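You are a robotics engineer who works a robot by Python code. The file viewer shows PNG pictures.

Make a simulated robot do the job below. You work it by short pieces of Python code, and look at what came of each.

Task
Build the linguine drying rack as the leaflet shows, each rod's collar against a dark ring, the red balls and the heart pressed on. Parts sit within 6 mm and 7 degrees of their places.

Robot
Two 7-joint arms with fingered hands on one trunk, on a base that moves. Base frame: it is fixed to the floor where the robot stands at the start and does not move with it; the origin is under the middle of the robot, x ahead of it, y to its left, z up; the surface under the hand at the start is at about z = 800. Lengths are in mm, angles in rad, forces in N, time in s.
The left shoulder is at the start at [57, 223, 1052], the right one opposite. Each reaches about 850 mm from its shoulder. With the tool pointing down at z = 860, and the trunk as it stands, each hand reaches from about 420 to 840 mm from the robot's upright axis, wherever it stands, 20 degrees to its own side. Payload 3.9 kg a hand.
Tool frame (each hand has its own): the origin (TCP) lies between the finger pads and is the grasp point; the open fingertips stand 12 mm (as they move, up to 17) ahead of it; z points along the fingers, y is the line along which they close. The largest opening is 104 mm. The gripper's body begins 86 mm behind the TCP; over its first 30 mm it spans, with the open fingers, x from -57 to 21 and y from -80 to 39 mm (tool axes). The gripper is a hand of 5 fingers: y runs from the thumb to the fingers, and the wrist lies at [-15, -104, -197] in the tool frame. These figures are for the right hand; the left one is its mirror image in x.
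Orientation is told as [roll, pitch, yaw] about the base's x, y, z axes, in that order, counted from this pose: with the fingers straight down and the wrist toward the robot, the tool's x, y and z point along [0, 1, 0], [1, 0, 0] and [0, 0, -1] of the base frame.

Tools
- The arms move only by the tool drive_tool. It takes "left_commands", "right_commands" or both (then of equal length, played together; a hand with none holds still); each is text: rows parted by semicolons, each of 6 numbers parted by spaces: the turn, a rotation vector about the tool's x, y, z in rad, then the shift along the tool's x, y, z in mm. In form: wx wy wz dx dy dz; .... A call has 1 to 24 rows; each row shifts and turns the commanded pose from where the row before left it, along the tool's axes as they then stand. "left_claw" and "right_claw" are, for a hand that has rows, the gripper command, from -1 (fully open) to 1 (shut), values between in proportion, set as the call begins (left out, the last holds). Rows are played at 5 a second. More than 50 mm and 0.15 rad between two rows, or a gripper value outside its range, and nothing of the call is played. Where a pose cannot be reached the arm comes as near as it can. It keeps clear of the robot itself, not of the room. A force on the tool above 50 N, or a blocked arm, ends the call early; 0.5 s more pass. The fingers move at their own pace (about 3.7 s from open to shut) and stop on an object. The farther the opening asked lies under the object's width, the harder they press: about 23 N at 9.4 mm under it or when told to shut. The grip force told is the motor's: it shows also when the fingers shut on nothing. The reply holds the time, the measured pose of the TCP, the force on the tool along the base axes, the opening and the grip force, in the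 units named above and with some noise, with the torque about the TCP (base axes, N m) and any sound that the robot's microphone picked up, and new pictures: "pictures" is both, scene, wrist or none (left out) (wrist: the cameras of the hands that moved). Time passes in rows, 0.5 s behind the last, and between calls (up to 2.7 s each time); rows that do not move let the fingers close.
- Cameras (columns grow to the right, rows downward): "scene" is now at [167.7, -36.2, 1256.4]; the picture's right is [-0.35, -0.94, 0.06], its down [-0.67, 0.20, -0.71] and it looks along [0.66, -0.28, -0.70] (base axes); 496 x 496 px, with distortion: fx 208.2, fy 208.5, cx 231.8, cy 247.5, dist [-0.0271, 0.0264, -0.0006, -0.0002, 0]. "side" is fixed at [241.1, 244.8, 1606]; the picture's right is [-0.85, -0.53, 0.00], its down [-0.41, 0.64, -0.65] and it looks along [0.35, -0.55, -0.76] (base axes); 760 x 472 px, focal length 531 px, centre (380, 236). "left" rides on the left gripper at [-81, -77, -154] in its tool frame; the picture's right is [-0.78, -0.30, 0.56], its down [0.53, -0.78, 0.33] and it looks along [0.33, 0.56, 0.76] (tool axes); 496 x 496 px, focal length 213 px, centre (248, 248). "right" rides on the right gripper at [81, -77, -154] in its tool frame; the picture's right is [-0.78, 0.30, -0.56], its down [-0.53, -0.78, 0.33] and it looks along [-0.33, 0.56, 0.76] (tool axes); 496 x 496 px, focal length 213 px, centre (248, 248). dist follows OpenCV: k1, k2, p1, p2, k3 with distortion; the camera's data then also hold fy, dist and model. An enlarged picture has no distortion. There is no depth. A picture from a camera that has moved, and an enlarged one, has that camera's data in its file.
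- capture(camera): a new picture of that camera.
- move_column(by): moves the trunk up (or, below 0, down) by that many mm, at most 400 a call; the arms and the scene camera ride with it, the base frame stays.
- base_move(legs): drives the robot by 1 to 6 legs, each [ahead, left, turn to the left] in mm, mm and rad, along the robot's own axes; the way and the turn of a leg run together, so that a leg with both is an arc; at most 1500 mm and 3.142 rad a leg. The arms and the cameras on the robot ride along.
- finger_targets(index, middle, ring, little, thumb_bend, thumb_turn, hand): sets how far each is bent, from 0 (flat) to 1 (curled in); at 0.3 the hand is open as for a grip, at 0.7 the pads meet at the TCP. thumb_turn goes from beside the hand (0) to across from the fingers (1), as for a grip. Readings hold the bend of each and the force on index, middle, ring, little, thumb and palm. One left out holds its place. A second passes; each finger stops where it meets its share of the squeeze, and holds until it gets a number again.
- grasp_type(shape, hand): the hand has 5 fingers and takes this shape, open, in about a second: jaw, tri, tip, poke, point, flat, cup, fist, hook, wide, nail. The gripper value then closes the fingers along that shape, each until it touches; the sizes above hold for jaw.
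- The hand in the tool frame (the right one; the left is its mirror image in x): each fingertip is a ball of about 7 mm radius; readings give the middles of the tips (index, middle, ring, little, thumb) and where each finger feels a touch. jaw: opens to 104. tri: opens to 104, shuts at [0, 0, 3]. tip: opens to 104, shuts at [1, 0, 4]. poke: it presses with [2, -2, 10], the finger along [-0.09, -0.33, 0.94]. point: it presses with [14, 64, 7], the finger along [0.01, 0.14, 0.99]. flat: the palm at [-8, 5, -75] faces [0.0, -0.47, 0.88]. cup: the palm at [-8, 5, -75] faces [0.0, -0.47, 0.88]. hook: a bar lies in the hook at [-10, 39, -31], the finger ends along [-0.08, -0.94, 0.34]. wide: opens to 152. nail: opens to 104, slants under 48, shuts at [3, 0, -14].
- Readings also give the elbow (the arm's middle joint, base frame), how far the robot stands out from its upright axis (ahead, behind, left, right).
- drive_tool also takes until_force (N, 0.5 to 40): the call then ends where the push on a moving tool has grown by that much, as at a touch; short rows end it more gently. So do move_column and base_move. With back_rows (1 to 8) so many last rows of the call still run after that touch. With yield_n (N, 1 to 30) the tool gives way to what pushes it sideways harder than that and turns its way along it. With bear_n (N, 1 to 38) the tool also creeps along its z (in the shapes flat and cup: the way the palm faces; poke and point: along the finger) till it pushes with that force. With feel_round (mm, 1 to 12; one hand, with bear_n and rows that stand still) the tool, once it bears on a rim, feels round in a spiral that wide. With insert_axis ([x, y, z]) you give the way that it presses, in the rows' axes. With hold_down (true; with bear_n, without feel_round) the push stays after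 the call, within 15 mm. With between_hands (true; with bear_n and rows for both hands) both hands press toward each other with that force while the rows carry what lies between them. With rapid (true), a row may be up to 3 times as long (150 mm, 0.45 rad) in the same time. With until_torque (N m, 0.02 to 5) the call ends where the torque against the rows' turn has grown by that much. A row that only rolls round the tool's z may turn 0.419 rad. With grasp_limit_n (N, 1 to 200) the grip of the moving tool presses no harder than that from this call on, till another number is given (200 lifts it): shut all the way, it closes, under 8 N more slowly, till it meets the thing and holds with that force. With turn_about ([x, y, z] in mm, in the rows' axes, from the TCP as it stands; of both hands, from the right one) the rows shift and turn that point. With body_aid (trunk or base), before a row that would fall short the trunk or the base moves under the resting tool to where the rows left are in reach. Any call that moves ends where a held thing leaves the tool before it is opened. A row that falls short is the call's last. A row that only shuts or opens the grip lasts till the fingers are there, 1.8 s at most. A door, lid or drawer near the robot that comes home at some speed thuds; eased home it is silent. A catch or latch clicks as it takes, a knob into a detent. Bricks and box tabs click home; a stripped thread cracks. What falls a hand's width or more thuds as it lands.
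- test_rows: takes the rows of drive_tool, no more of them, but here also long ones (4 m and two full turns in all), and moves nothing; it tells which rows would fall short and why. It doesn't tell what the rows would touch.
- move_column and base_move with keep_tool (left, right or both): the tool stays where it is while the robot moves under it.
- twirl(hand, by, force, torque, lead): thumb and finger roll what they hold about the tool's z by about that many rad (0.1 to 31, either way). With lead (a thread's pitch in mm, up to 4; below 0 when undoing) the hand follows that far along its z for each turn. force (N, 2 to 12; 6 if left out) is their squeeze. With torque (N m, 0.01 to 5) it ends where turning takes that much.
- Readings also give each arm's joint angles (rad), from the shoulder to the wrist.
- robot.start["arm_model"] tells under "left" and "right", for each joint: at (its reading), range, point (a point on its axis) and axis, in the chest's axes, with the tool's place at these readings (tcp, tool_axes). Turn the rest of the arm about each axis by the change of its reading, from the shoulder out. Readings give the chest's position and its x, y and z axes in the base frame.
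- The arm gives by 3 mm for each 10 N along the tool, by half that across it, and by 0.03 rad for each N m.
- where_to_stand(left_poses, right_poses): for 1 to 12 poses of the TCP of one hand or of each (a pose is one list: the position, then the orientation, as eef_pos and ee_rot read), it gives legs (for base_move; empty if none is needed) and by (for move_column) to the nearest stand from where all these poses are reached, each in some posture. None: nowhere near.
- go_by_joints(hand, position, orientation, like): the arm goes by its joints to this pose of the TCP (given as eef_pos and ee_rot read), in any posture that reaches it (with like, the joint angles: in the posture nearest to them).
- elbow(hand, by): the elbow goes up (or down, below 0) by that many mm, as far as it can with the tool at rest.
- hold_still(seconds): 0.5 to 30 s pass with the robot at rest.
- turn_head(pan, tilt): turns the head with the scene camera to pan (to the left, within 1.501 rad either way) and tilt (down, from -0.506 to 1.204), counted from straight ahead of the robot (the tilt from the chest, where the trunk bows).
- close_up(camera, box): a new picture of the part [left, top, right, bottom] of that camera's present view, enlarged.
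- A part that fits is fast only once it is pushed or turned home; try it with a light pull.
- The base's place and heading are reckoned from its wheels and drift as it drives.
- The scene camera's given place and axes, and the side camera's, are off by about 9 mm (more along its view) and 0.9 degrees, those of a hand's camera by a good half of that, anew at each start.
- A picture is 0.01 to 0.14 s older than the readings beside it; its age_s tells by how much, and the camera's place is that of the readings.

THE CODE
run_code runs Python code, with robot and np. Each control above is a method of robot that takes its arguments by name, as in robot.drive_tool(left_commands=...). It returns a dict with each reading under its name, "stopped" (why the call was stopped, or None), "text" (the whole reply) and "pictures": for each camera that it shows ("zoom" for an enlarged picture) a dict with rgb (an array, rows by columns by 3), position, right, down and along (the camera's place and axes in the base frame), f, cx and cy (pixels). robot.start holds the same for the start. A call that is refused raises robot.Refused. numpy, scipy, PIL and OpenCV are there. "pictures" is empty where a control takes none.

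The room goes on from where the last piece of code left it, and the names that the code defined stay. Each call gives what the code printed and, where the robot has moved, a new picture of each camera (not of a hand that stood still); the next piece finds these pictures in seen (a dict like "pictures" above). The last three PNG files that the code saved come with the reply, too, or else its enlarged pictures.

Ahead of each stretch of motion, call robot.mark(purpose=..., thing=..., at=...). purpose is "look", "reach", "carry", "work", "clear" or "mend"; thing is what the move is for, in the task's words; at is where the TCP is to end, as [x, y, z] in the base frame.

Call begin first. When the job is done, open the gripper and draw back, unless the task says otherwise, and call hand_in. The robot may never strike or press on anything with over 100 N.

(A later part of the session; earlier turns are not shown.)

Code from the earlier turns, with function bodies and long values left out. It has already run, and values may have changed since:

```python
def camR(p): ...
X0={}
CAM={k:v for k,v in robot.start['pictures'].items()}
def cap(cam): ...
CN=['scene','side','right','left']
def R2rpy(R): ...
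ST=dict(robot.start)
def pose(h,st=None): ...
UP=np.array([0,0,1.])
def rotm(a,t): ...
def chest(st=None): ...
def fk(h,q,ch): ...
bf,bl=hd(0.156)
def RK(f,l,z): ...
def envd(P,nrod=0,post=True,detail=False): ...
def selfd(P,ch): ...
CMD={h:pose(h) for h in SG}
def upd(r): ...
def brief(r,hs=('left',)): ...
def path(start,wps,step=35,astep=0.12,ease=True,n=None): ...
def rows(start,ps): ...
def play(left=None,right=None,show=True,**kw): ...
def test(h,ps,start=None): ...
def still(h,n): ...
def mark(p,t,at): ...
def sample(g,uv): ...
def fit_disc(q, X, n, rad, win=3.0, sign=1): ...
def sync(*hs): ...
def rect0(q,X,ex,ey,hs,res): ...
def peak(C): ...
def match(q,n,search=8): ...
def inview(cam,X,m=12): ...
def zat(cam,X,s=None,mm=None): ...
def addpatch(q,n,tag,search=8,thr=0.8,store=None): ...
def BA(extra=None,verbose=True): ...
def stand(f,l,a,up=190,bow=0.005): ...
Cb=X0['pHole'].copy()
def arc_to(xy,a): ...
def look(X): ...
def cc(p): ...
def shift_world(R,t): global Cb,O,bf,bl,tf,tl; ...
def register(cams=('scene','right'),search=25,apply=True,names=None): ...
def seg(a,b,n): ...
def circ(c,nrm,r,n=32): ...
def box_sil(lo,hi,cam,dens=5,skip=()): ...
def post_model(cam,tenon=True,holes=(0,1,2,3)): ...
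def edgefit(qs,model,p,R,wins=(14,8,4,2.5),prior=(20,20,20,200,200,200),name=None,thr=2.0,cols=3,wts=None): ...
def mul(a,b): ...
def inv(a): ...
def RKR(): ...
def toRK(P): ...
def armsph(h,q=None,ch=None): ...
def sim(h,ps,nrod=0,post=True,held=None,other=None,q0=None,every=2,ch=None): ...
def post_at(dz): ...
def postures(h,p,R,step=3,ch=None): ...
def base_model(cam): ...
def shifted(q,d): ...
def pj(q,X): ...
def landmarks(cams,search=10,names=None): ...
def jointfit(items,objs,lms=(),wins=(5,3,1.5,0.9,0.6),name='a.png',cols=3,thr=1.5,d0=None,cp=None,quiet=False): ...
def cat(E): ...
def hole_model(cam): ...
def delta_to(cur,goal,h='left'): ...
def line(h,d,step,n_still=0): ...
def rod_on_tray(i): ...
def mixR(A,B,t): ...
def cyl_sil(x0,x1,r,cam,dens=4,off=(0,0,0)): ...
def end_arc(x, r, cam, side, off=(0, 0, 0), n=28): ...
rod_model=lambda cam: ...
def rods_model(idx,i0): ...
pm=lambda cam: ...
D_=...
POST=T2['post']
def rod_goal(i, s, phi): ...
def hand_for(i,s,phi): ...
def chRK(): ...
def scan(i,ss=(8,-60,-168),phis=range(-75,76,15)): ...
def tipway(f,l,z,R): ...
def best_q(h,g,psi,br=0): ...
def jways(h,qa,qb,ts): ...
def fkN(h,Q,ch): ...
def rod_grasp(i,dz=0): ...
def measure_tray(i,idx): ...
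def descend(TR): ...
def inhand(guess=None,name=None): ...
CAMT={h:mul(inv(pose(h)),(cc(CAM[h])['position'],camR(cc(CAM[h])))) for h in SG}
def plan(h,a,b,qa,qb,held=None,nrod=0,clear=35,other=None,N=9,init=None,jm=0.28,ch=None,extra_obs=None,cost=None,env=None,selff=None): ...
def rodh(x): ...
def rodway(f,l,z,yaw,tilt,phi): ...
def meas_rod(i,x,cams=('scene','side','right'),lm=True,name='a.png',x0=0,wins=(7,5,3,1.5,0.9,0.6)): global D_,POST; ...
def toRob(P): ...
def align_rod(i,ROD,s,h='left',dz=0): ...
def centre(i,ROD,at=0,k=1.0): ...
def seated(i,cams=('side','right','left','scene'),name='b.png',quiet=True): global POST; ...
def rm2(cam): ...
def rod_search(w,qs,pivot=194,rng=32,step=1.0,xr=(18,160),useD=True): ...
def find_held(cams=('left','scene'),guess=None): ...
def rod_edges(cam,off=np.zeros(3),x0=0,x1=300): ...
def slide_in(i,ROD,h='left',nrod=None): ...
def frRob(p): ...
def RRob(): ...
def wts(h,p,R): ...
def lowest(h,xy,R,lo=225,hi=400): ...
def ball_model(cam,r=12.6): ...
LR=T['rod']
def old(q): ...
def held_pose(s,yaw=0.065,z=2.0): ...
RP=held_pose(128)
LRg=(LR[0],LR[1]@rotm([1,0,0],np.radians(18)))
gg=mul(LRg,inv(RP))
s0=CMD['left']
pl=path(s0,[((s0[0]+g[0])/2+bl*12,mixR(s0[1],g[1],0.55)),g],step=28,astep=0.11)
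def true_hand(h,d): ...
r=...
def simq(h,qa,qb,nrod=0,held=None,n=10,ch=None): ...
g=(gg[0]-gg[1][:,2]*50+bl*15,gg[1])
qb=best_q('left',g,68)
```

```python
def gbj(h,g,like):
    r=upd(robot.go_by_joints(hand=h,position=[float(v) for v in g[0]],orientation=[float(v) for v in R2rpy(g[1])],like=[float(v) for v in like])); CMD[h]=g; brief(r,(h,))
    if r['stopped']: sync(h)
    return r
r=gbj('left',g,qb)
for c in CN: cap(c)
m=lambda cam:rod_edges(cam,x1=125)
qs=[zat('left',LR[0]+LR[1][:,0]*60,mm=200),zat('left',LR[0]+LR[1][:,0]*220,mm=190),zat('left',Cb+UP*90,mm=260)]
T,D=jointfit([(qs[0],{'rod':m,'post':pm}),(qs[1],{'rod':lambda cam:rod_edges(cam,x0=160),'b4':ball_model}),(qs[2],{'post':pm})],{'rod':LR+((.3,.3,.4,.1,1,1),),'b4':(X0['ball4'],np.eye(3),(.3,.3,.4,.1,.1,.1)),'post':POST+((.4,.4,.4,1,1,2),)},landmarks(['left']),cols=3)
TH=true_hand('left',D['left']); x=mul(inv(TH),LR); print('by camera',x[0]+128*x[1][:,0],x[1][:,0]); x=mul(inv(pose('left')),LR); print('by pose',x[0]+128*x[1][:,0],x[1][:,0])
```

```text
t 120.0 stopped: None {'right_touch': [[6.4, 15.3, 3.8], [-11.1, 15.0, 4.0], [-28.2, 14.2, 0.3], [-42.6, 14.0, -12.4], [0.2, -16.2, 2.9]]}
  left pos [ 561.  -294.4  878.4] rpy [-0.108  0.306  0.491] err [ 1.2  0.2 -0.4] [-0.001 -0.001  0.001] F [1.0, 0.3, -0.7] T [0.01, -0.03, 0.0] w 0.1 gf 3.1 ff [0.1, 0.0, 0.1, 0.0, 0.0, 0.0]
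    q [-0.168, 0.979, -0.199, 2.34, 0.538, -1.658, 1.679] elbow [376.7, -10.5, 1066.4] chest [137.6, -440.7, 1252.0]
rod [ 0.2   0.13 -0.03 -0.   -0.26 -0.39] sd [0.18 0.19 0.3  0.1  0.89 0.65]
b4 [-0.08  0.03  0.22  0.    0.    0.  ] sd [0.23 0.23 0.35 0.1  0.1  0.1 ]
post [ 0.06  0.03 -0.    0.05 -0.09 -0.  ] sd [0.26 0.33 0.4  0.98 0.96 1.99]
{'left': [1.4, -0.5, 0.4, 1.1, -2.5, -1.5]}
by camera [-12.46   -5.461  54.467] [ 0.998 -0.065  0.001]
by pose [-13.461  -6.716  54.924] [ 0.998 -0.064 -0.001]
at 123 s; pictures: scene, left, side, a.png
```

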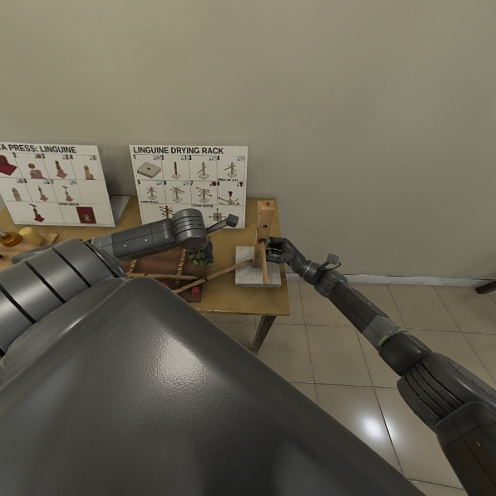

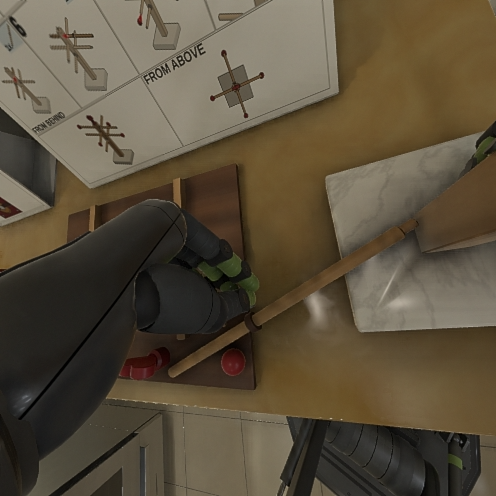

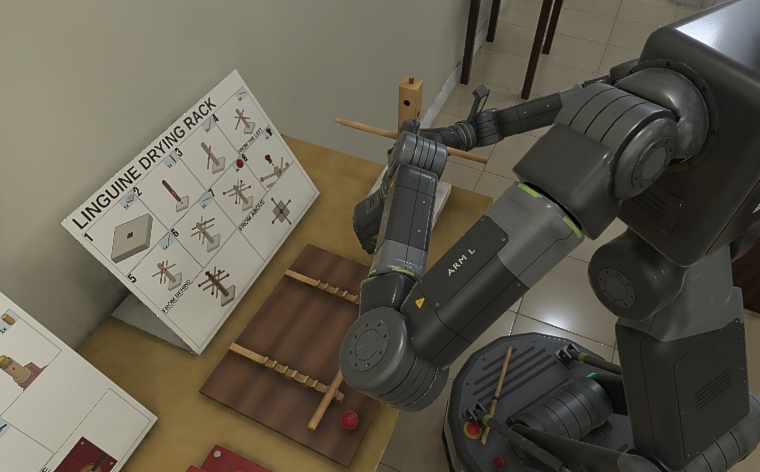

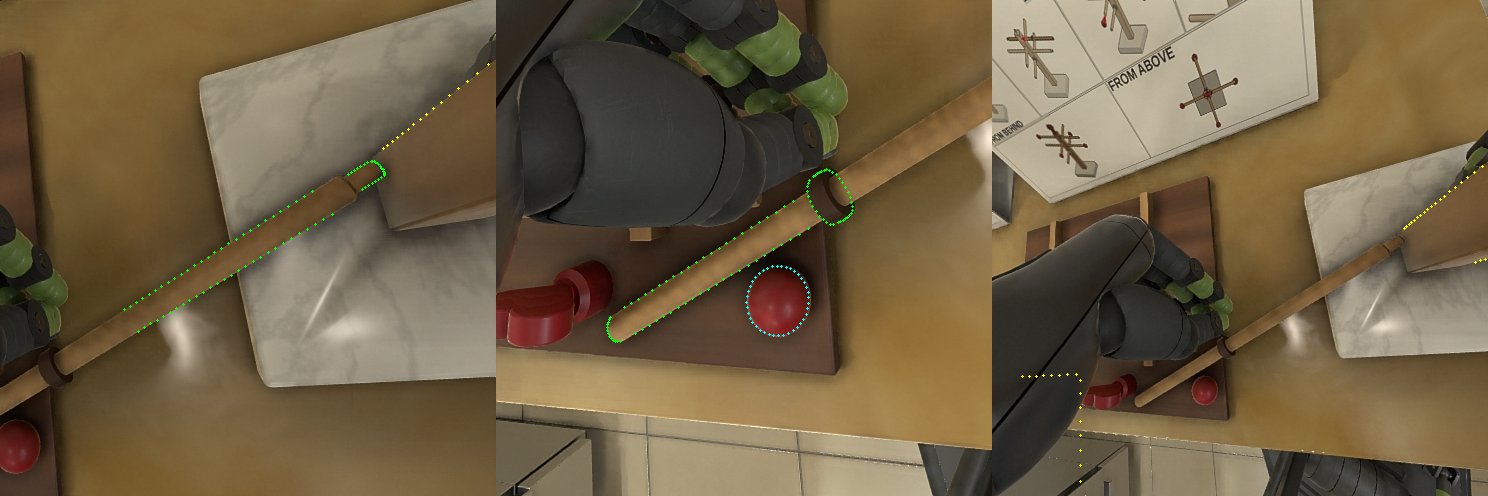

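```python
RP=held_pose(120,z=2.3); gg=mul(LRg,inv(RP)); goal=(delta_to(TH,gg)[0],CMD['left'][1]); d=goal[0]-CMD['left'][0]; zt=goal[1][:,2]
ps=path(CMD['left'],[(goal[0]-zt*22,goal[1]),goal],step=12)
r=play(left=ps+[ps[-1]],left_claw=0.55,until_force=5)
def hand_vs_LR():
    cap('left')
    qs=[zat('left',LR[0]+LR[1][:,0]*55,mm=170),zat('left',LR[0]+LR[1][:,0]*230,mm=190),zat('left',Cb+bl*50,mm=200)]
    T,D=jointfit([(qs[0],{'rod':lambda cam:rod_edges(cam,x1=108)}),(qs[1],{'rod':lambda cam:rod_edges(cam,x0=260),'b4':ball_model}),(qs[2],{'base':base_model})],{'rod':LR+((.3,.3,.4,.1,1,1),),'b4':(X0['ball4'],np.eye(3),(.3,.3,.4,.1,.1,.1)),'base':(Cb,RKR(),(.5,.5,.5,1,1,3))},landmarks(['left']),cols=3,quiet=True)
    TH=true_hand('left',D['left']); x=mul(inv(TH),LR); print('by camera',x[0]+120*x[1][:,0],x[1][:,0]); x=mul(inv(pose('left')),LR); print('by pose',x[0]+120*x[1][:,0],x[1][:,0]); return TH
TH=hand_vs_LR()
```

```text
t 127.7 stopped: None {'right_touch': [[6.1, 15.5, 3.7], [-10.7, 15.3, 3.4], [-27.9, 14.3, 0.1], [-43.0, 14.4, -12.4], [0.3, -16.8, 1.8]], "left joints allow a turn about the tool's z of": [1.222, -1.222]}
  left pos [ 556.2 -326.7  831.8] rpy [-0.106  0.309  0.49 ] err [ 0.9 -0.4 -0.8] [-0.     0.002 -0.   ] F [0.2, -0.3, -1.1] T [-0.01, -0.02, -0.02] w 23.8 gf 0.0 ff [0.0, 0.1, 0.1, 0.0, 0.1, 0.0]
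    q [-0.089, 0.857, -0.384, 2.236, 0.382, -1.627, 1.689] elbow [373.9, -41.5, 1030.5] chest [136.9, -440.3, 1251.1]
by camera [-0.406 -1.603  1.706] [ 0.998 -0.064  0.001]
by pose [-0.805 -1.677  2.107] [ 0.998 -0.065  0.001]
at 128 s; pictures: scene, left, side, a.png
```

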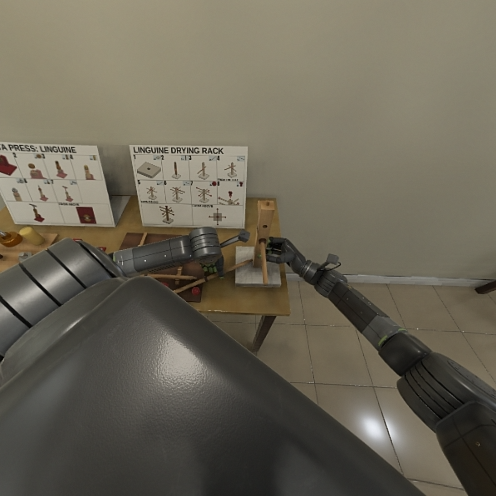

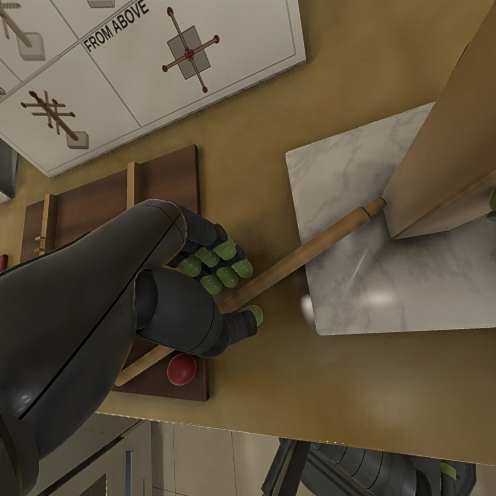

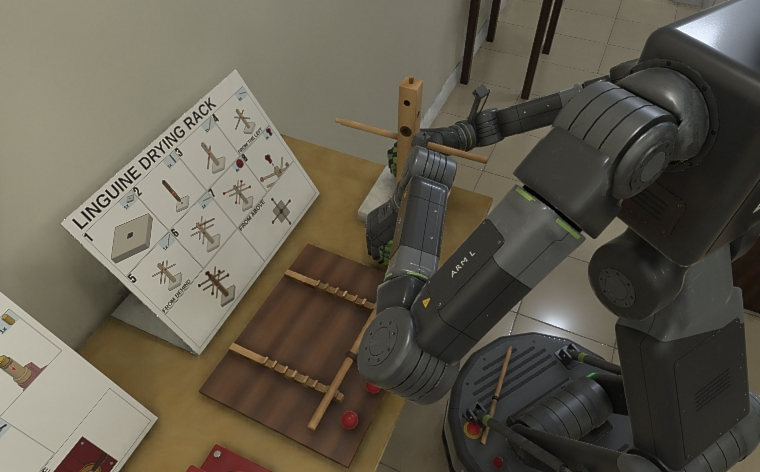

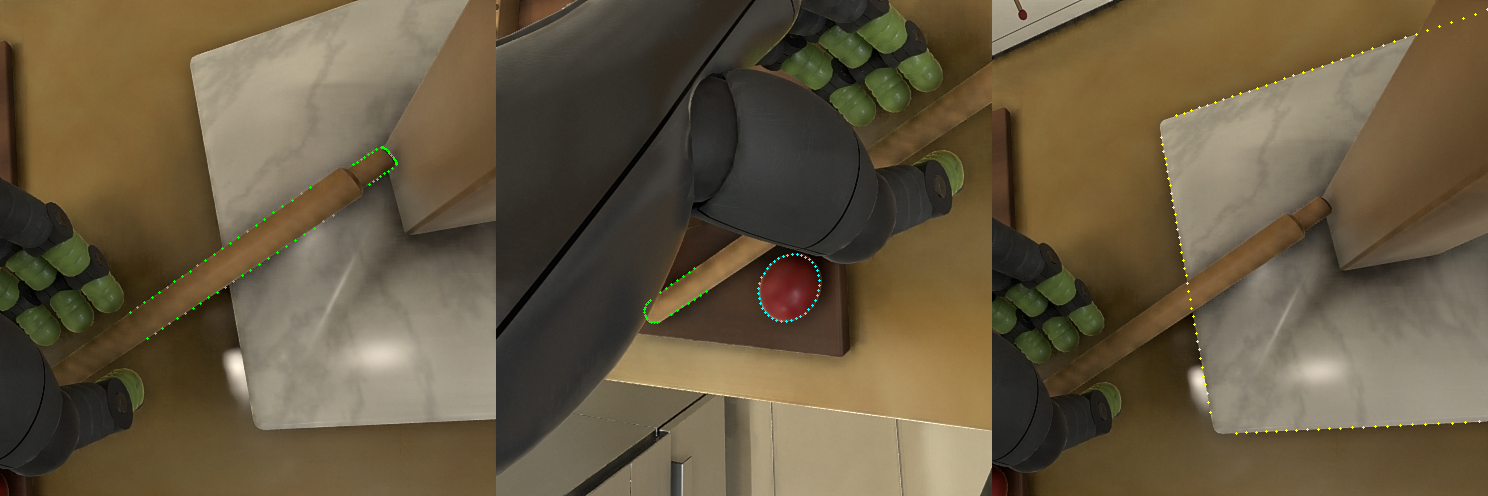

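```python
r=play(left=still('left',2),left_claw=1.0,grasp_limit_n=10); print(r['left_fingertips'])
TH2=hand_vs_LR()
```

```text
t 129.3 stopped: None {'left_mean force': [0.07, 0.0, -0.05], 'left_touch': [[-6.1, 6.2, 3.3], [10.5, 2.1, 3.7], [27.3, 0.2, 1.9], None, [-0.3, -6.8, 3.1]], 'right_mean force': [1.15, -0.78, 0.68], 'right_touch': [[6.2, 14.8, 4.1], [-11.2, 14.7, 4.4], [-28.7, 14.5, -0.2], [-43.2, 14.5, -11.3], [0.1, -16.7, 3.0]], "left joints allow a turn about the tool's z of": [1.222, -1.222]}
  left pos [ 556.1 -327.1  832.3] rpy [-0.106  0.309  0.49 ] err [ 0.8 -0.8 -0.3] [-0.     0.002 -0.   ] F [0.1, 0.4, -0.8] T [0.03, 0.02, -0.02] w 6.7 gf 10.0 ff [5.3, 3.5, 0.8, 0.1, 9.3, 0.0]
    q [-0.087, 0.855, -0.386, 2.238, 0.382, -1.628, 1.689] elbow [373.9, -41.5, 1030.5] chest [136.9, -440.4, 1251.1]
[[-5.1, 11.3, 4.1], [10.4, 7.8, 4.1], [27.8, 5.1, 0.1], [43.1, 6.6, -12.5], [-1.1, -11.5, 2.2]]
by camera [ 0.24  -1.664  2.618] [ 0.998 -0.062  0.003]
by pose [-0.459 -1.261  2.465] [ 0.998 -0.065  0.001]
at 129 s; pictures: scene, left, side, a.png
```

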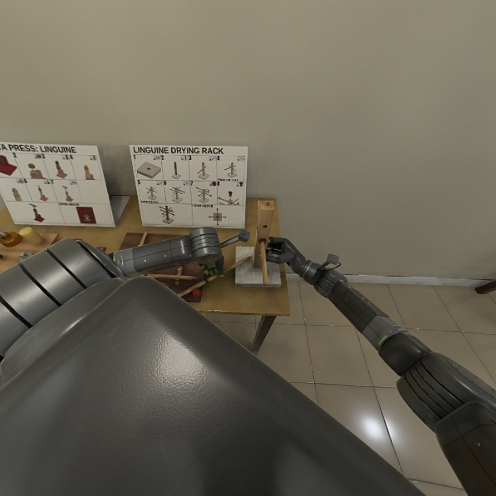

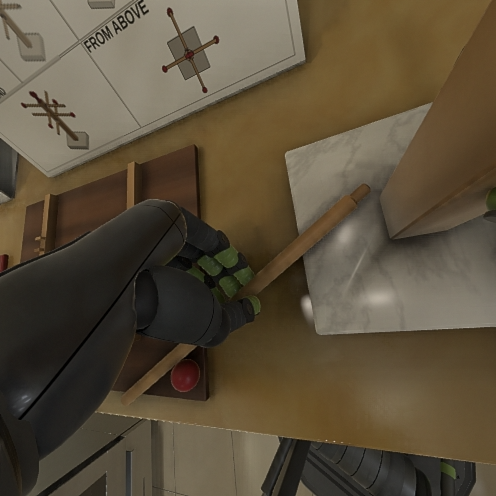

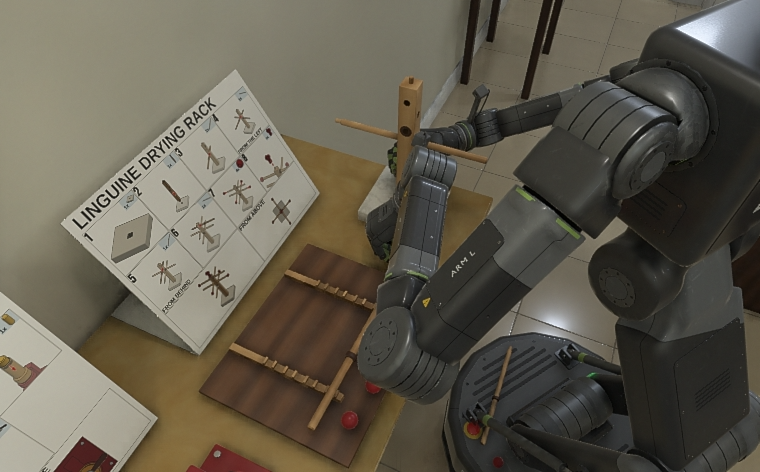

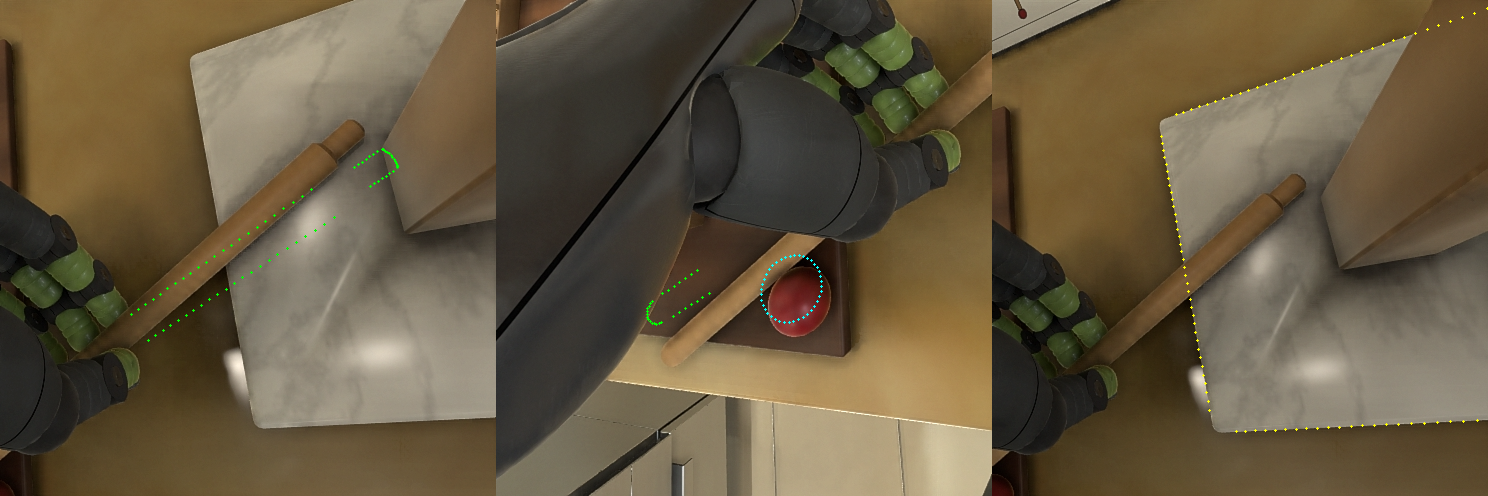

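```python
for c in CN: cap(c)
def find_held(s,cams=('left','scene'),guess=None,rng=25):
    for c in CN: cap(c)
    w=mul(pose('left'),guess or held_pose(s,0.12)); qs=[zat(c,w[0]+w[1][:,0]*(s/2),mm=s+70) for c in cams]
    return mul(inv(pose('left')),rod_search(w,qs,pivot=s,xr=(18,min(160,s-25)),rng=rng))
x=find_held(120,guess=held_pose(120,0.18)); w=mul(pose('left'),x); B4=X0['ball4']-LR[1][:,1]*5.5
items=[(zat(c,w[0]+w[1][:,0]*150,mm=330),{'rod':rod_model,'b4':ball_model,'post':pm}) for c in ('scene','left','right')]+[(zat(c,B4,mm=60),{'rod':rod_model,'b4':ball_model}) for c in ('scene','left','right')]
T,D=jointfit(items,{'rod':w+((6,6,6,.1,30,30),),'b4':(B4,np.eye(3),(5,5,1,.1,.1,.1)),'post':POST+((.5,.5,.5,1,1,2),)},landmarks(['scene','left']),d0=D_,cols=3)
LR2=T['rod']; x=mul(inv(pose('left')),LR2); print(x[0],x[1][:,0]); print('ball4',toRK(T['b4'][0]),(T['b4'][0]-LR2[0])@LR2[1],'tail',toRK(LR2[0]+300*LR2[1][:,0]),'tip',toRK(LR2[0]))
```

```text
search -6.0 -8.0 0.74
rod [  0.27   4.43   3.53  -0.    29.44 -45.82] sd [0.24 0.39 0.37 0.1  1.31 1.28]
b4 [-0.99 -2.23  1.29 -0.   -0.    0.  ] sd [0.28 0.31 0.5  0.1  0.1  0.1 ]
post [-0.18  0.1  -0.11 -0.04  0.08 -1.21] sd [0.38 0.26 0.37 0.9  0.95 1.87]
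{'left': [0.1, -1.4, -1.7, -0.9, -3.2, 1.6], 'right': [-6.5, -0.8, 0.0, -0.4, 2.8, 8.8], 'scene': [-2.1, -0.8, -0.0, -1.5, 1.8, 2.6]}
[-118.112   19.116   -2.444] [ 0.984 -0.175  0.037]
ball4 [-106.664  197.718  820.906] [217.467 -17.678   8.262] tail [-132.599  278.338  816.41 ] tip [ 21.707  22.215 840.707]
at 129 s; pictures: a.png
```

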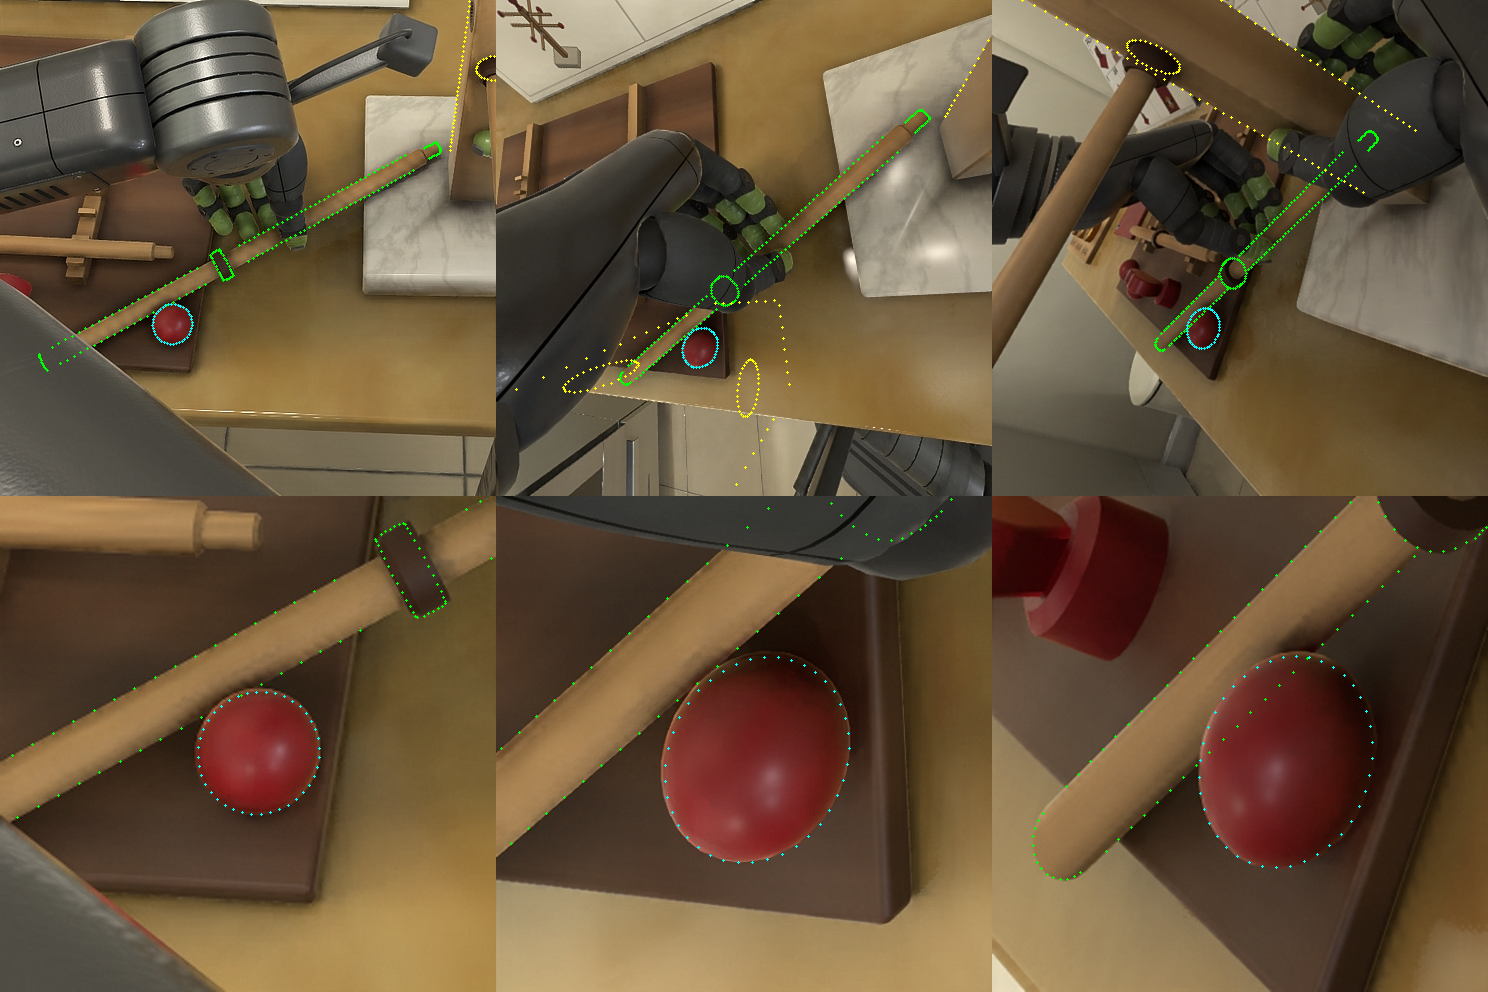

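```python
ey=np.cross(-UP,LR2[1][:,0]); ey/=np.linalg.norm(ey); print(ey@RKR())
c0=CMD['left']; ps=[(c0[0]+ey*a+UP*z+bl*b,c0[1]) for a,z,b in [(1.5,0.5,0),(3.5,2,0),(5,7,1),(5,16,5),(3,30,12),(0,42,18)]]
PHI=np.radians(-25); mark('carry','rod 2',RK(0,60,1010))
r=play(left=ps); for_=[cap(c) for c in CN]
w=mul(pose('left'),x); B4=T['b4'][0]
items=[(zat(c,w[0]+w[1][:,0]*150,mm=330),{'rod':rod_model,'b4':ball_model,'post':pm}) for c in ('scene','left','right')]+[(zat(c,B4,mm=60),{'b4':ball_model}) for c in ('scene','left','right')]
T,D=jointfit(items,{'rod':w+((6,6,6,.1,30,30),),'b4':(B4,np.eye(3),(5,5,1,.1,.1,.1)),'post':POST+((.5,.5,.5,1,1,2),)},landmarks(['scene','left']),d0=D_,cols=3)
x=mul(inv(pose('left')),T['rod']); print(x[0],x[1][:,0]); print('ball4',toRK(T['b4'][0]))
```

```text
[0.857 0.516 0.   ]
t 131.0 stopped: None {'left_touch': [[-5.1, 6.3, 2.7], [10.3, 3.0, 4.3], [26.3, -0.1, 2.9], None, [0.4, -6.2, 2.8]], 'right_touch': [[6.0, 14.7, 3.9], [-11.2, 14.6, 3.8], [-27.8, 14.5, -0.6], [-42.9, 13.3, -12.2], [-0.4, -16.3, 2.9]], "left joints allow a turn about the tool's z of": [1.222, -1.222]}
  left pos [ 551.9 -307.5  875.5] rpy [-0.109  0.308  0.491] err [-0.6  1.   0.9] [-0.002  0.     0.002] F [-0.5, 0.4, -1.0] T [-0.03, -0.03, -0.04] w 7.0 gf 9.9 ff [5.3, 3.9, 0.9, 0.0, 9.8, 0.1]
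    q [-0.133, 0.948, -0.262, 2.353, 0.499, -1.688, 1.703] elbow [376.7, -19.0, 1056.2] chest [136.9, -440.1, 1251.1]
rod [  0.46  -0.12  -4.34   0.   -36.97   5.48] sd [0.29 0.38 0.38 0.1  1.45 1.46]
b4 [ 0.39 -0.39  1.01 -0.    0.   -0.  ] sd [0.27 0.3  0.51 0.1  0.1  0.1 ]
post [-0.21  0.41 -0.01  0.1  -0.32 -0.84] sd [0.38 0.27 0.39 0.91 0.97 1.91]
{'left': [-0.2, -0.1, -2.4, -2.0, -1.1, 1.6], 'right': [-6.0, -0.6, 0.5, 1.1, -3.0, 5.6], 'scene': [-2.2, -2.2, 0.8, -2.6, 1.8, 2.5]}
[-117.524   18.891   -6.767] [ 0.983 -0.169  0.074]
ball4 [-106.343  197.271  821.913]
at 131 s; pictures: scene, left, side, a.png
```

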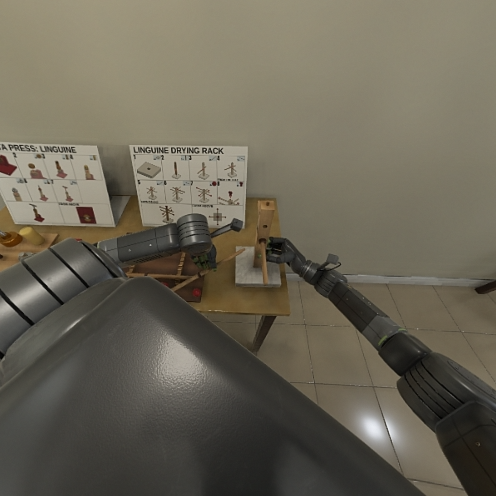

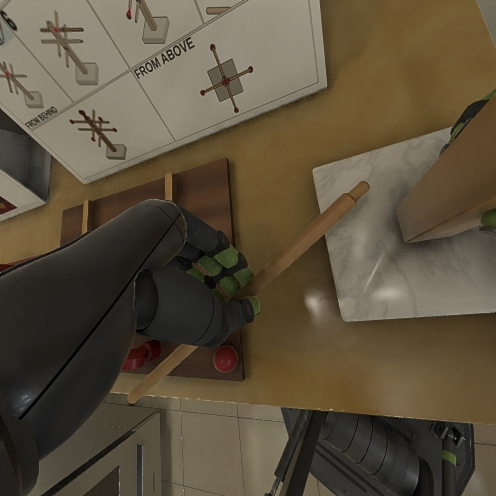

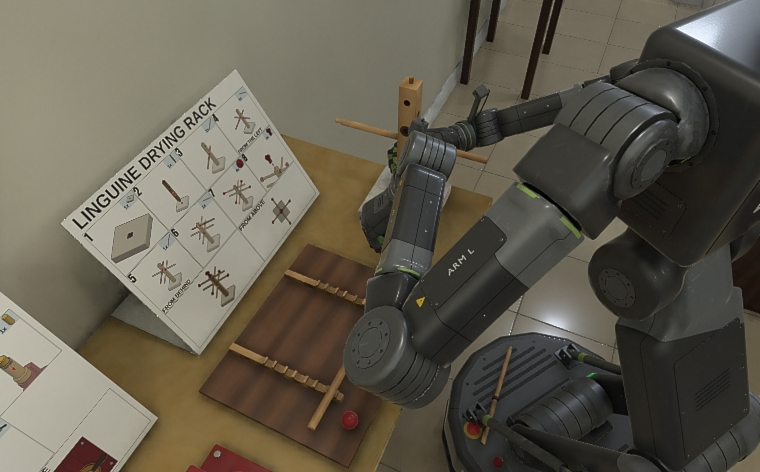

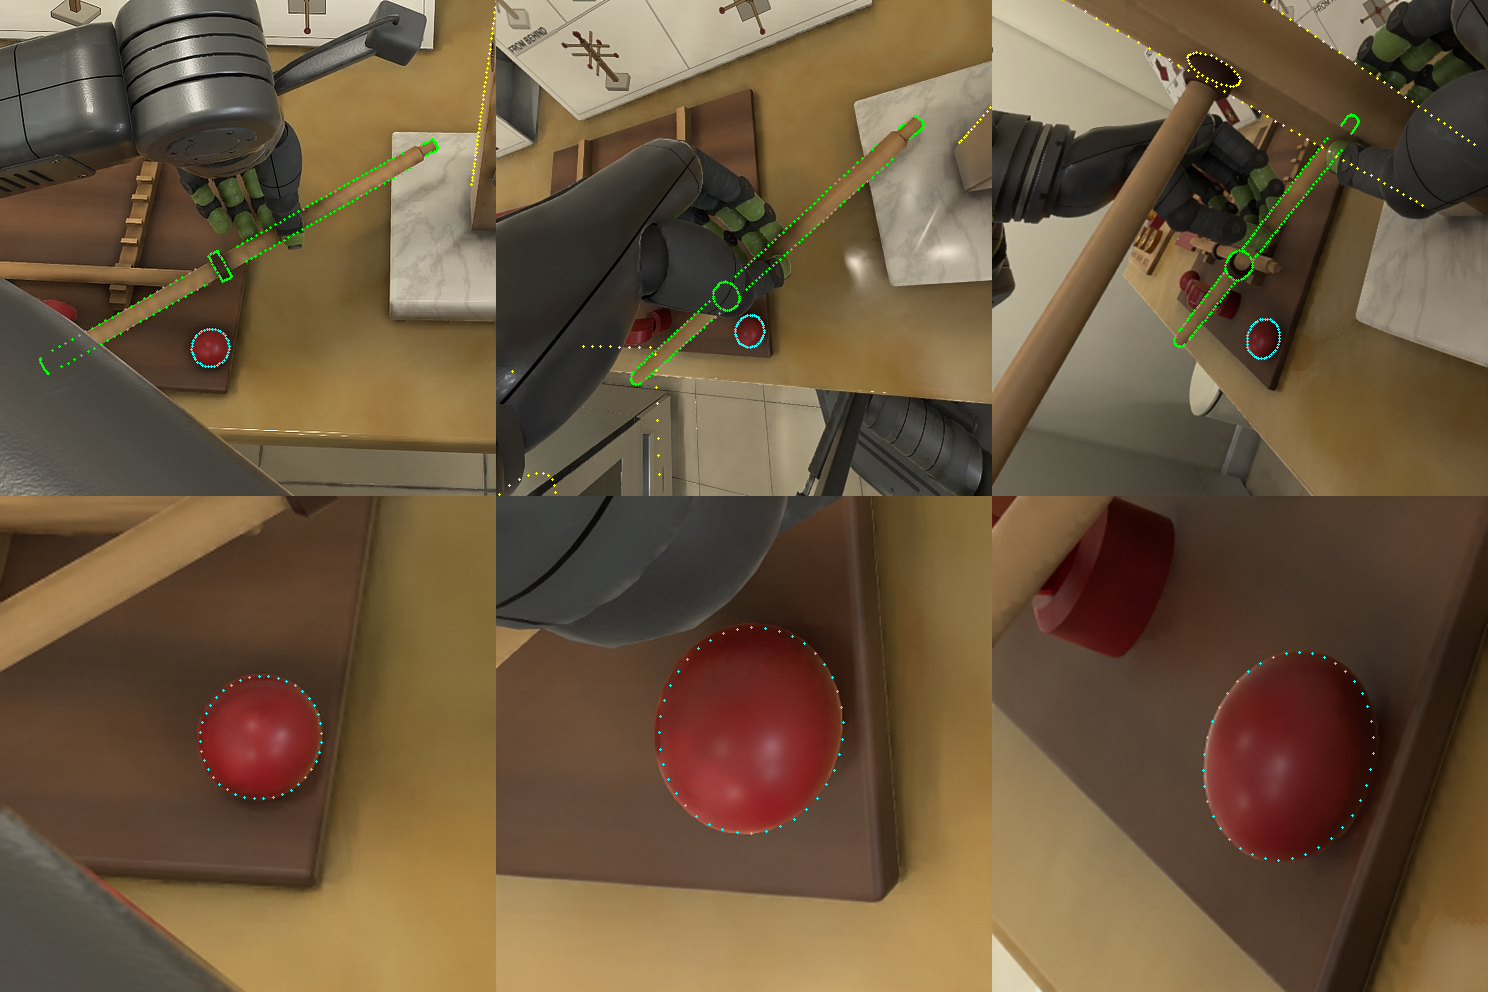

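```python
X0['ball4']=RK(-106.4,197.5,820)
def ball_model(cam,r=12.9):
    L=np.linalg.norm(cam); return circ(cam*r*r/L/L,cam/L,r*np.sqrt(1-r*r/L/L),40)
def rodh(x,s=194): return np.array([np.r_[x[0]+x[1][:,0]*a,7.] for a in range(3,300,14) if abs(a-s-10)>35])
RIN=x; RODH=rodh(x,120); sync('left'); s0=CMD['left']
for ph in (-20,-30):
    PHI=np.radians(ph); g=hand_for(1,12,PHI); mid=((s0[0]+g[0])/2+bf*22+bl*14,mixR(s0[1],g[1],0.6))
    pl=path(s0,[mid,g],step=25,astep=0.1); ins=path(g,[hand_for(1,-85,PHI)],step=25,ease=False)
    ql=sim('left',pl+ins,held=RODH,every=2,nrod=1); test('left',pl+ins); postures('left',*g)
```

```text
0 [-30. 149. 883.] [-0.1   0.98 -0.25  2.34  0.56 -1.68  1.66] m0.18  [(-8, 'heart', 39), (19, 'tray', 40), (25, 'post', 24)]
2 [ -2. 159. 920.] [ 0.    1.11 -0.21  2.29  0.77 -1.64  1.46] m0.22  [(29, 'post', 24), (37, 'other', 24), (43, 'heart', 40)]
4 [  3. 159. 966.] [ 0.16  1.19 -0.22  2.3   0.96 -1.69  1.29] m0.22  [(20, 'post', 24), (30, 'rod1', 24), (52, 'other', 24)]
6 [   2.  150. 1004.] [ 0.37  1.19 -0.3   2.3   1.08 -1.79  1.2 ] m0.22  [(10, 'post', 24), (26, 'rod1', 24), (79, 'other', 24)]
8 [   2.  123. 1011.] [ 0.55  1.1  -0.44  2.27  1.06 -1.87  1.22] m0.14  [(-16, 'post', 24), (16, 'rod1', 24), (80, 'other', 24)]
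10 [   2.   75. 1011.] [ 0.74  0.95 -0.62  2.2   1.   -1.94  1.28] m0.07  [(-22, 'post', 27), (15, 'rod1', 27), (77, 'other', 25)]
11 [   2.   50. 1011.] [ 0.81  0.88 -0.7   2.15  0.98 -1.95  1.31] m0.05  [(-18, 'post', 29), (15, 'rod1', 29), (72, 'other', 24)]
every row is in reach
-30 [ 0.62 -0.26  0.59  2.29 -0.7  -2.26 -0.62] -0.26 | [2.44 2.26 2.53] -0.26 [-191.   66. 1000.]
-12 [ 0.49 -0.02  0.42  2.29 -0.34 -2.41 -0.26] -0.40 | [2.8  2.41 2.88] -0.40 [-172.  145.  969.]
6 [ 0.39  0.24  0.28  2.29  0.11 -2.45  0.19] -0.44 | [-3.03  2.45 -2.95] -0.44 [-150.  229.  965.]
24 [ 0.33  0.51  0.15  2.29  0.53 -2.35  0.61] -0.35 | [-2.61  2.35 -2.53] -0.35 [-127.  310.  987.]
42 [ 0.3   0.78  0.01  2.29  0.83 -2.17  0.91] -0.16 | [-2.32  2.17 -2.24] -0.16 [-106.  379. 1034.]
60 [ 0.34  1.06 -0.17  2.29  1.03 -1.93  1.11] 0.08 | [-2.12  1.93 -2.04] 0.08 [ -88.  431. 1101.]
78 [ 0.6   1.31 -0.57  2.29  1.17 -1.67  1.24] 0.22 | [-1.98  1.67 -1.9 ] 0.22 [ -75.  460. 1182.]
96 [ 1.97  1.4  -2.06  2.29  1.27 -1.39  1.35] 0.22 | [-1.87  1.39 -1.8 ] 0.22 [ -69.  463. 1269.]
114 [ 2.61  1.18 -2.84  2.29  1.35 -1.1   1.43] -0.28 | [-1.79  1.1  -1.72] -0.28 [ -70.  440. 1353.]
132 [ 2.71  0.91 -3.08  2.29  1.42 -0.81  1.49] -0.51 | [-1.72  0.81 -1.65] -0.51 [ -78.  393. 1425.]
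150 [ 2.71  0.63  3.05  2.29  1.49 -0.52  1.55] -0.49 | [-1.66  0.52 -1.59] -0.49 [ -92.  327. 1480.]
0 [-31. 149. 882.] [-0.1   0.98 -0.25  2.33  0.57 -1.68  1.66] m0.18  [(-9, 'heart', 39), (18, 'tray', 40), (25, 'post', 24)]
2 [ -6. 158. 912.] [-0.01  1.09 -0.2   2.26  0.82 -1.64  1.46] m0.25  [(30, 'post', 24), (32, 'heart', 40), (36, 'other', 24)]
4 [  4. 160. 949.] [ 0.14  1.16 -0.21  2.21  1.02 -1.67  1.28] m0.30  [(24, 'post', 24), (39, 'rod1', 24), (43, 'other', 24)]
6 [  3. 153. 991.] [ 0.36  1.17 -0.29  2.18  1.19 -1.78  1.16] m0.23  [(14, 'post', 24), (23, 'rod1', 24), (68, 'other', 24)]
8 [   2.  147. 1011.] [ 0.5   1.17 -0.36  2.16  1.26 -1.82  1.12] m0.18  [(8, 'post', 24), (28, 'rod1', 24), (84, 'other', 24)]
10 [   2.   99. 1011.] [ 0.69  1.02 -0.54  2.1   1.2  -1.9   1.2 ] m0.10  [(-19, 'post', 25), (15, 'rod1', 25), (78, 'other', 24)]
12 [   2.   50. 1011.] [ 0.85  0.89 -0.7   2.02  1.16 -1.93  1.26] m0.08  [(-18, 'post', 29), (15, 'rod1', 29), (72, 'other', 24)]
every row is in reach
-30 [ 0.69 -0.21  0.62  2.15 -0.75 -2.37 -0.63] -0.36 | [2.39 2.37 2.51] -0.36 [-166.   71. 1010.]
-12 [ 0.55  0.02  0.44  2.15 -0.32 -2.52 -0.25] -0.51 | [2.82 2.52 2.89] -0.51 [-150.  147.  980.]
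6 [ 0.45  0.27  0.29  2.15  0.22 -2.54  0.25] -0.53 | [-2.92  2.54 -2.89] -0.53 [-132.  228.  976.]
24 [ 0.39  0.53  0.15  2.15  0.68 -2.41  0.66] -0.40 | [-2.46  2.41 -2.48] -0.40 [-112.  307.  997.]
42 [ 0.37  0.79 -0.01  2.15  0.98 -2.2   0.92] -0.19 | [-2.16  2.2  -2.22] -0.19 [ -94.  374. 1043.]
60 [ 0.42  1.06 -0.21  2.15  1.19 -1.94  1.07] 0.06 | [-1.95  1.94 -2.07] 0.06 [ -79.  425. 1107.]
78 [ 0.71  1.3  -0.66  2.15  1.34 -1.67  1.16] 0.34 | [-1.8   1.67 -1.98] 0.34 [ -68.  453. 1185.]
96 [ 1.91  1.38 -2.    2.15  1.47 -1.39  1.21] 0.36 | [-1.67  1.39 -1.93] 0.36 [ -63.  456. 1268.]
114 [ 2.54  1.17 -2.78  2.15  1.6  -1.1   1.22] -0.21 | [-1.54  1.1  -1.92] -0.21 [ -64.  434. 1349.]
132 [ 2.66  0.92 -3.05  2.15  1.75 -0.82  1.18] -0.49 | [-1.39  0.82 -1.96] -0.49 [ -71.  389. 1419.]
150 [ 2.66  0.65  3.06  2.15  1.99 -0.55  1.05] -0.50 | [-1.16  0.55 -2.09] -0.50 [ -83.  326. 1471.]
at 131 s; pictures: scene, side
```

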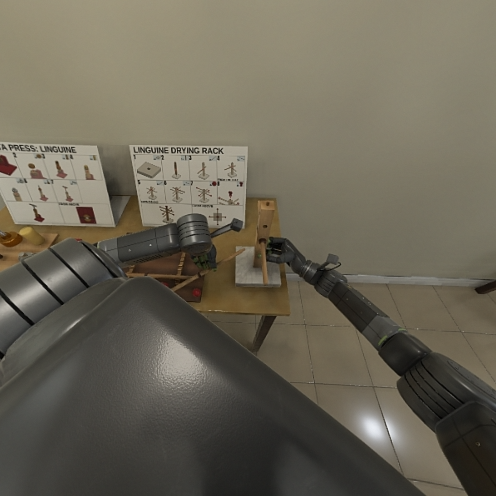

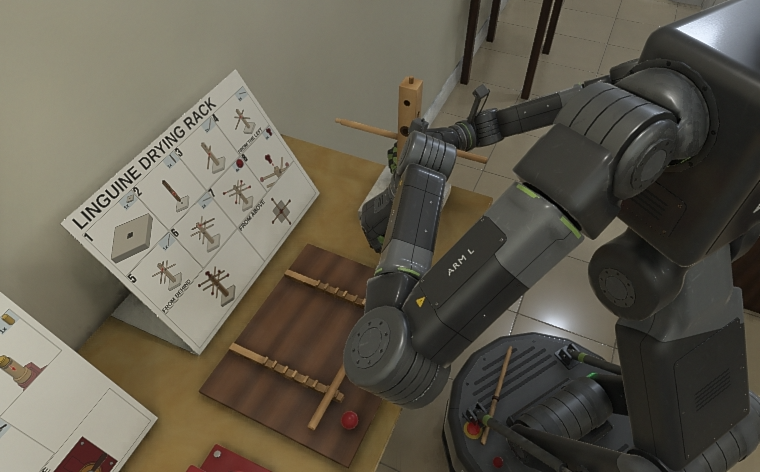

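```python
PHI=np.radians(-20); g=hand_for(1,11,PHI); up=(s0[0]+UP*35+bl*5,s0[1]); mid=((up[0]+g[0])/2+bf*10+bl*12+UP*5,mixR(s0[1],g[1],0.6))
pl=path(s0,[up,mid,g],step=25,astep=0.1); ql=sim('left',pl,held=RODH,every=1,nrod=1)
if test('left',pl+path(g,[hand_for(1,-85,PHI)],step=25,ease=False)):
    r=play(left=pl+[pl[-1]])
    ROD=meas_rod(1,x,cams=('scene','right','left')); x=mul(inv(pose('left')),ROD); print(x[0],x[1][:,0])
```

```text
0 [-39. 147. 887.] [-0.1   0.96 -0.26  2.37  0.53 -1.72  1.71] m0.14  [(-1, 'heart', 38), (22, 'tray', 40), (25, 'post', 24)]
1 [-39. 151. 911.] [-0.08  1.   -0.21  2.42  0.61 -1.77  1.73] m0.10  [(20, 'heart', 38), (28, 'post', 24), (35, 'other', 24)]
2 [-31. 156. 932.] [-0.04  1.07 -0.17  2.42  0.72 -1.76  1.66] m0.09  [(28, 'post', 24), (40, 'heart', 40), (42, 'other', 24)]
3 [-21. 159. 945.] [-0.    1.13 -0.16  2.39  0.81 -1.73  1.57] m0.12  [(27, 'post', 24), (42, 'rod1', 24), (46, 'other', 24)]
4 [-13. 161. 957.] [ 0.06  1.18 -0.17  2.37  0.89 -1.7   1.47] m0.15  [(25, 'post', 24), (36, 'rod1', 24), (51, 'other', 24)]
5 [ -7. 160. 972.] [ 0.14  1.21 -0.2   2.34  0.97 -1.7   1.37] m0.17  [(22, 'post', 24), (30, 'rod1', 24), (58, 'other', 24)]
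6 [ -2. 155. 991.] [ 0.27  1.21 -0.25  2.32  1.04 -1.74  1.27] m0.19  [(15, 'post', 24), (25, 'rod1', 24), (70, 'other', 24)]
7 [   1.  149. 1005.] [ 0.38  1.19 -0.3   2.3   1.08 -1.78  1.21] m0.21  [(10, 'post', 24), (26, 'rod1', 24), (79, 'other', 24)]
8 [   2.  146. 1011.] [ 0.44  1.2  -0.34  2.29  1.1  -1.79  1.19] m0.21  [(7, 'post', 24), (27, 'rod1', 24), (84, 'other', 24)]
every row is in reach
t 133.5 stopped: None {'left_touch': [[-5.5, 5.9, 2.8], [11.3, 3.1, 3.7], [26.0, 0.0, 2.4], None, [0.4, -7.4, 3.4]], 'right_touch': [[5.2, 15.4, 3.1], [-10.4, 13.7, 3.9], [-28.0, 13.7, 0.0], [-43.7, 14.0, -12.1], [0.2, -16.8, 2.7]], "left joints allow a turn about the tool's z of": [4.014, -2.094]}
  left pos [ 590.8 -302.  1010.6] rpy [ 0.011  0.363 -0.021] err [-1.  -1.6 -0.6] [ 0.004  0.003 -0.004] F [0.3, 1.0, 0.0] T [-0.02, -0.01, -0.02] w 4.9 gf 10.6 ff [4.6, 4.2, 0.7, 0.1, 9.6, 0.1]
    q [0.436, 1.201, -0.339, 2.297, 1.11, -1.794, 1.194] elbow [466.0, -17.0, 1148.0] chest [138.0, -441.0, 1250.3]
rod [ 0.42 -0.19 -0.03  0.    2.27 14.68] sd [0.32 0.34 0.28 0.1  0.71 1.2 ]
post [-0.2   0.32 -0.01  0.36  0.36 -2.79] sd [0.35 0.27 0.28 0.74 1.05 1.75]
{'left': [-0.6, 0.2, 0.8, 5.4, 0.8, 0.8], 'right': [-7.0, -1.2, 0.8, -2.3, 3.8, 6.1], 'scene': [-2.5, -0.7, -0.2, -1.4, 2.2, 2.9]}
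tip before face 9.78, side -1.78, below 0.99; slope [ 0.015 -0.001]
[-117.138   18.633   -6.762] [ 0.985 -0.155  0.072]
at 134 s; pictures: scene, left, side, a.png
```

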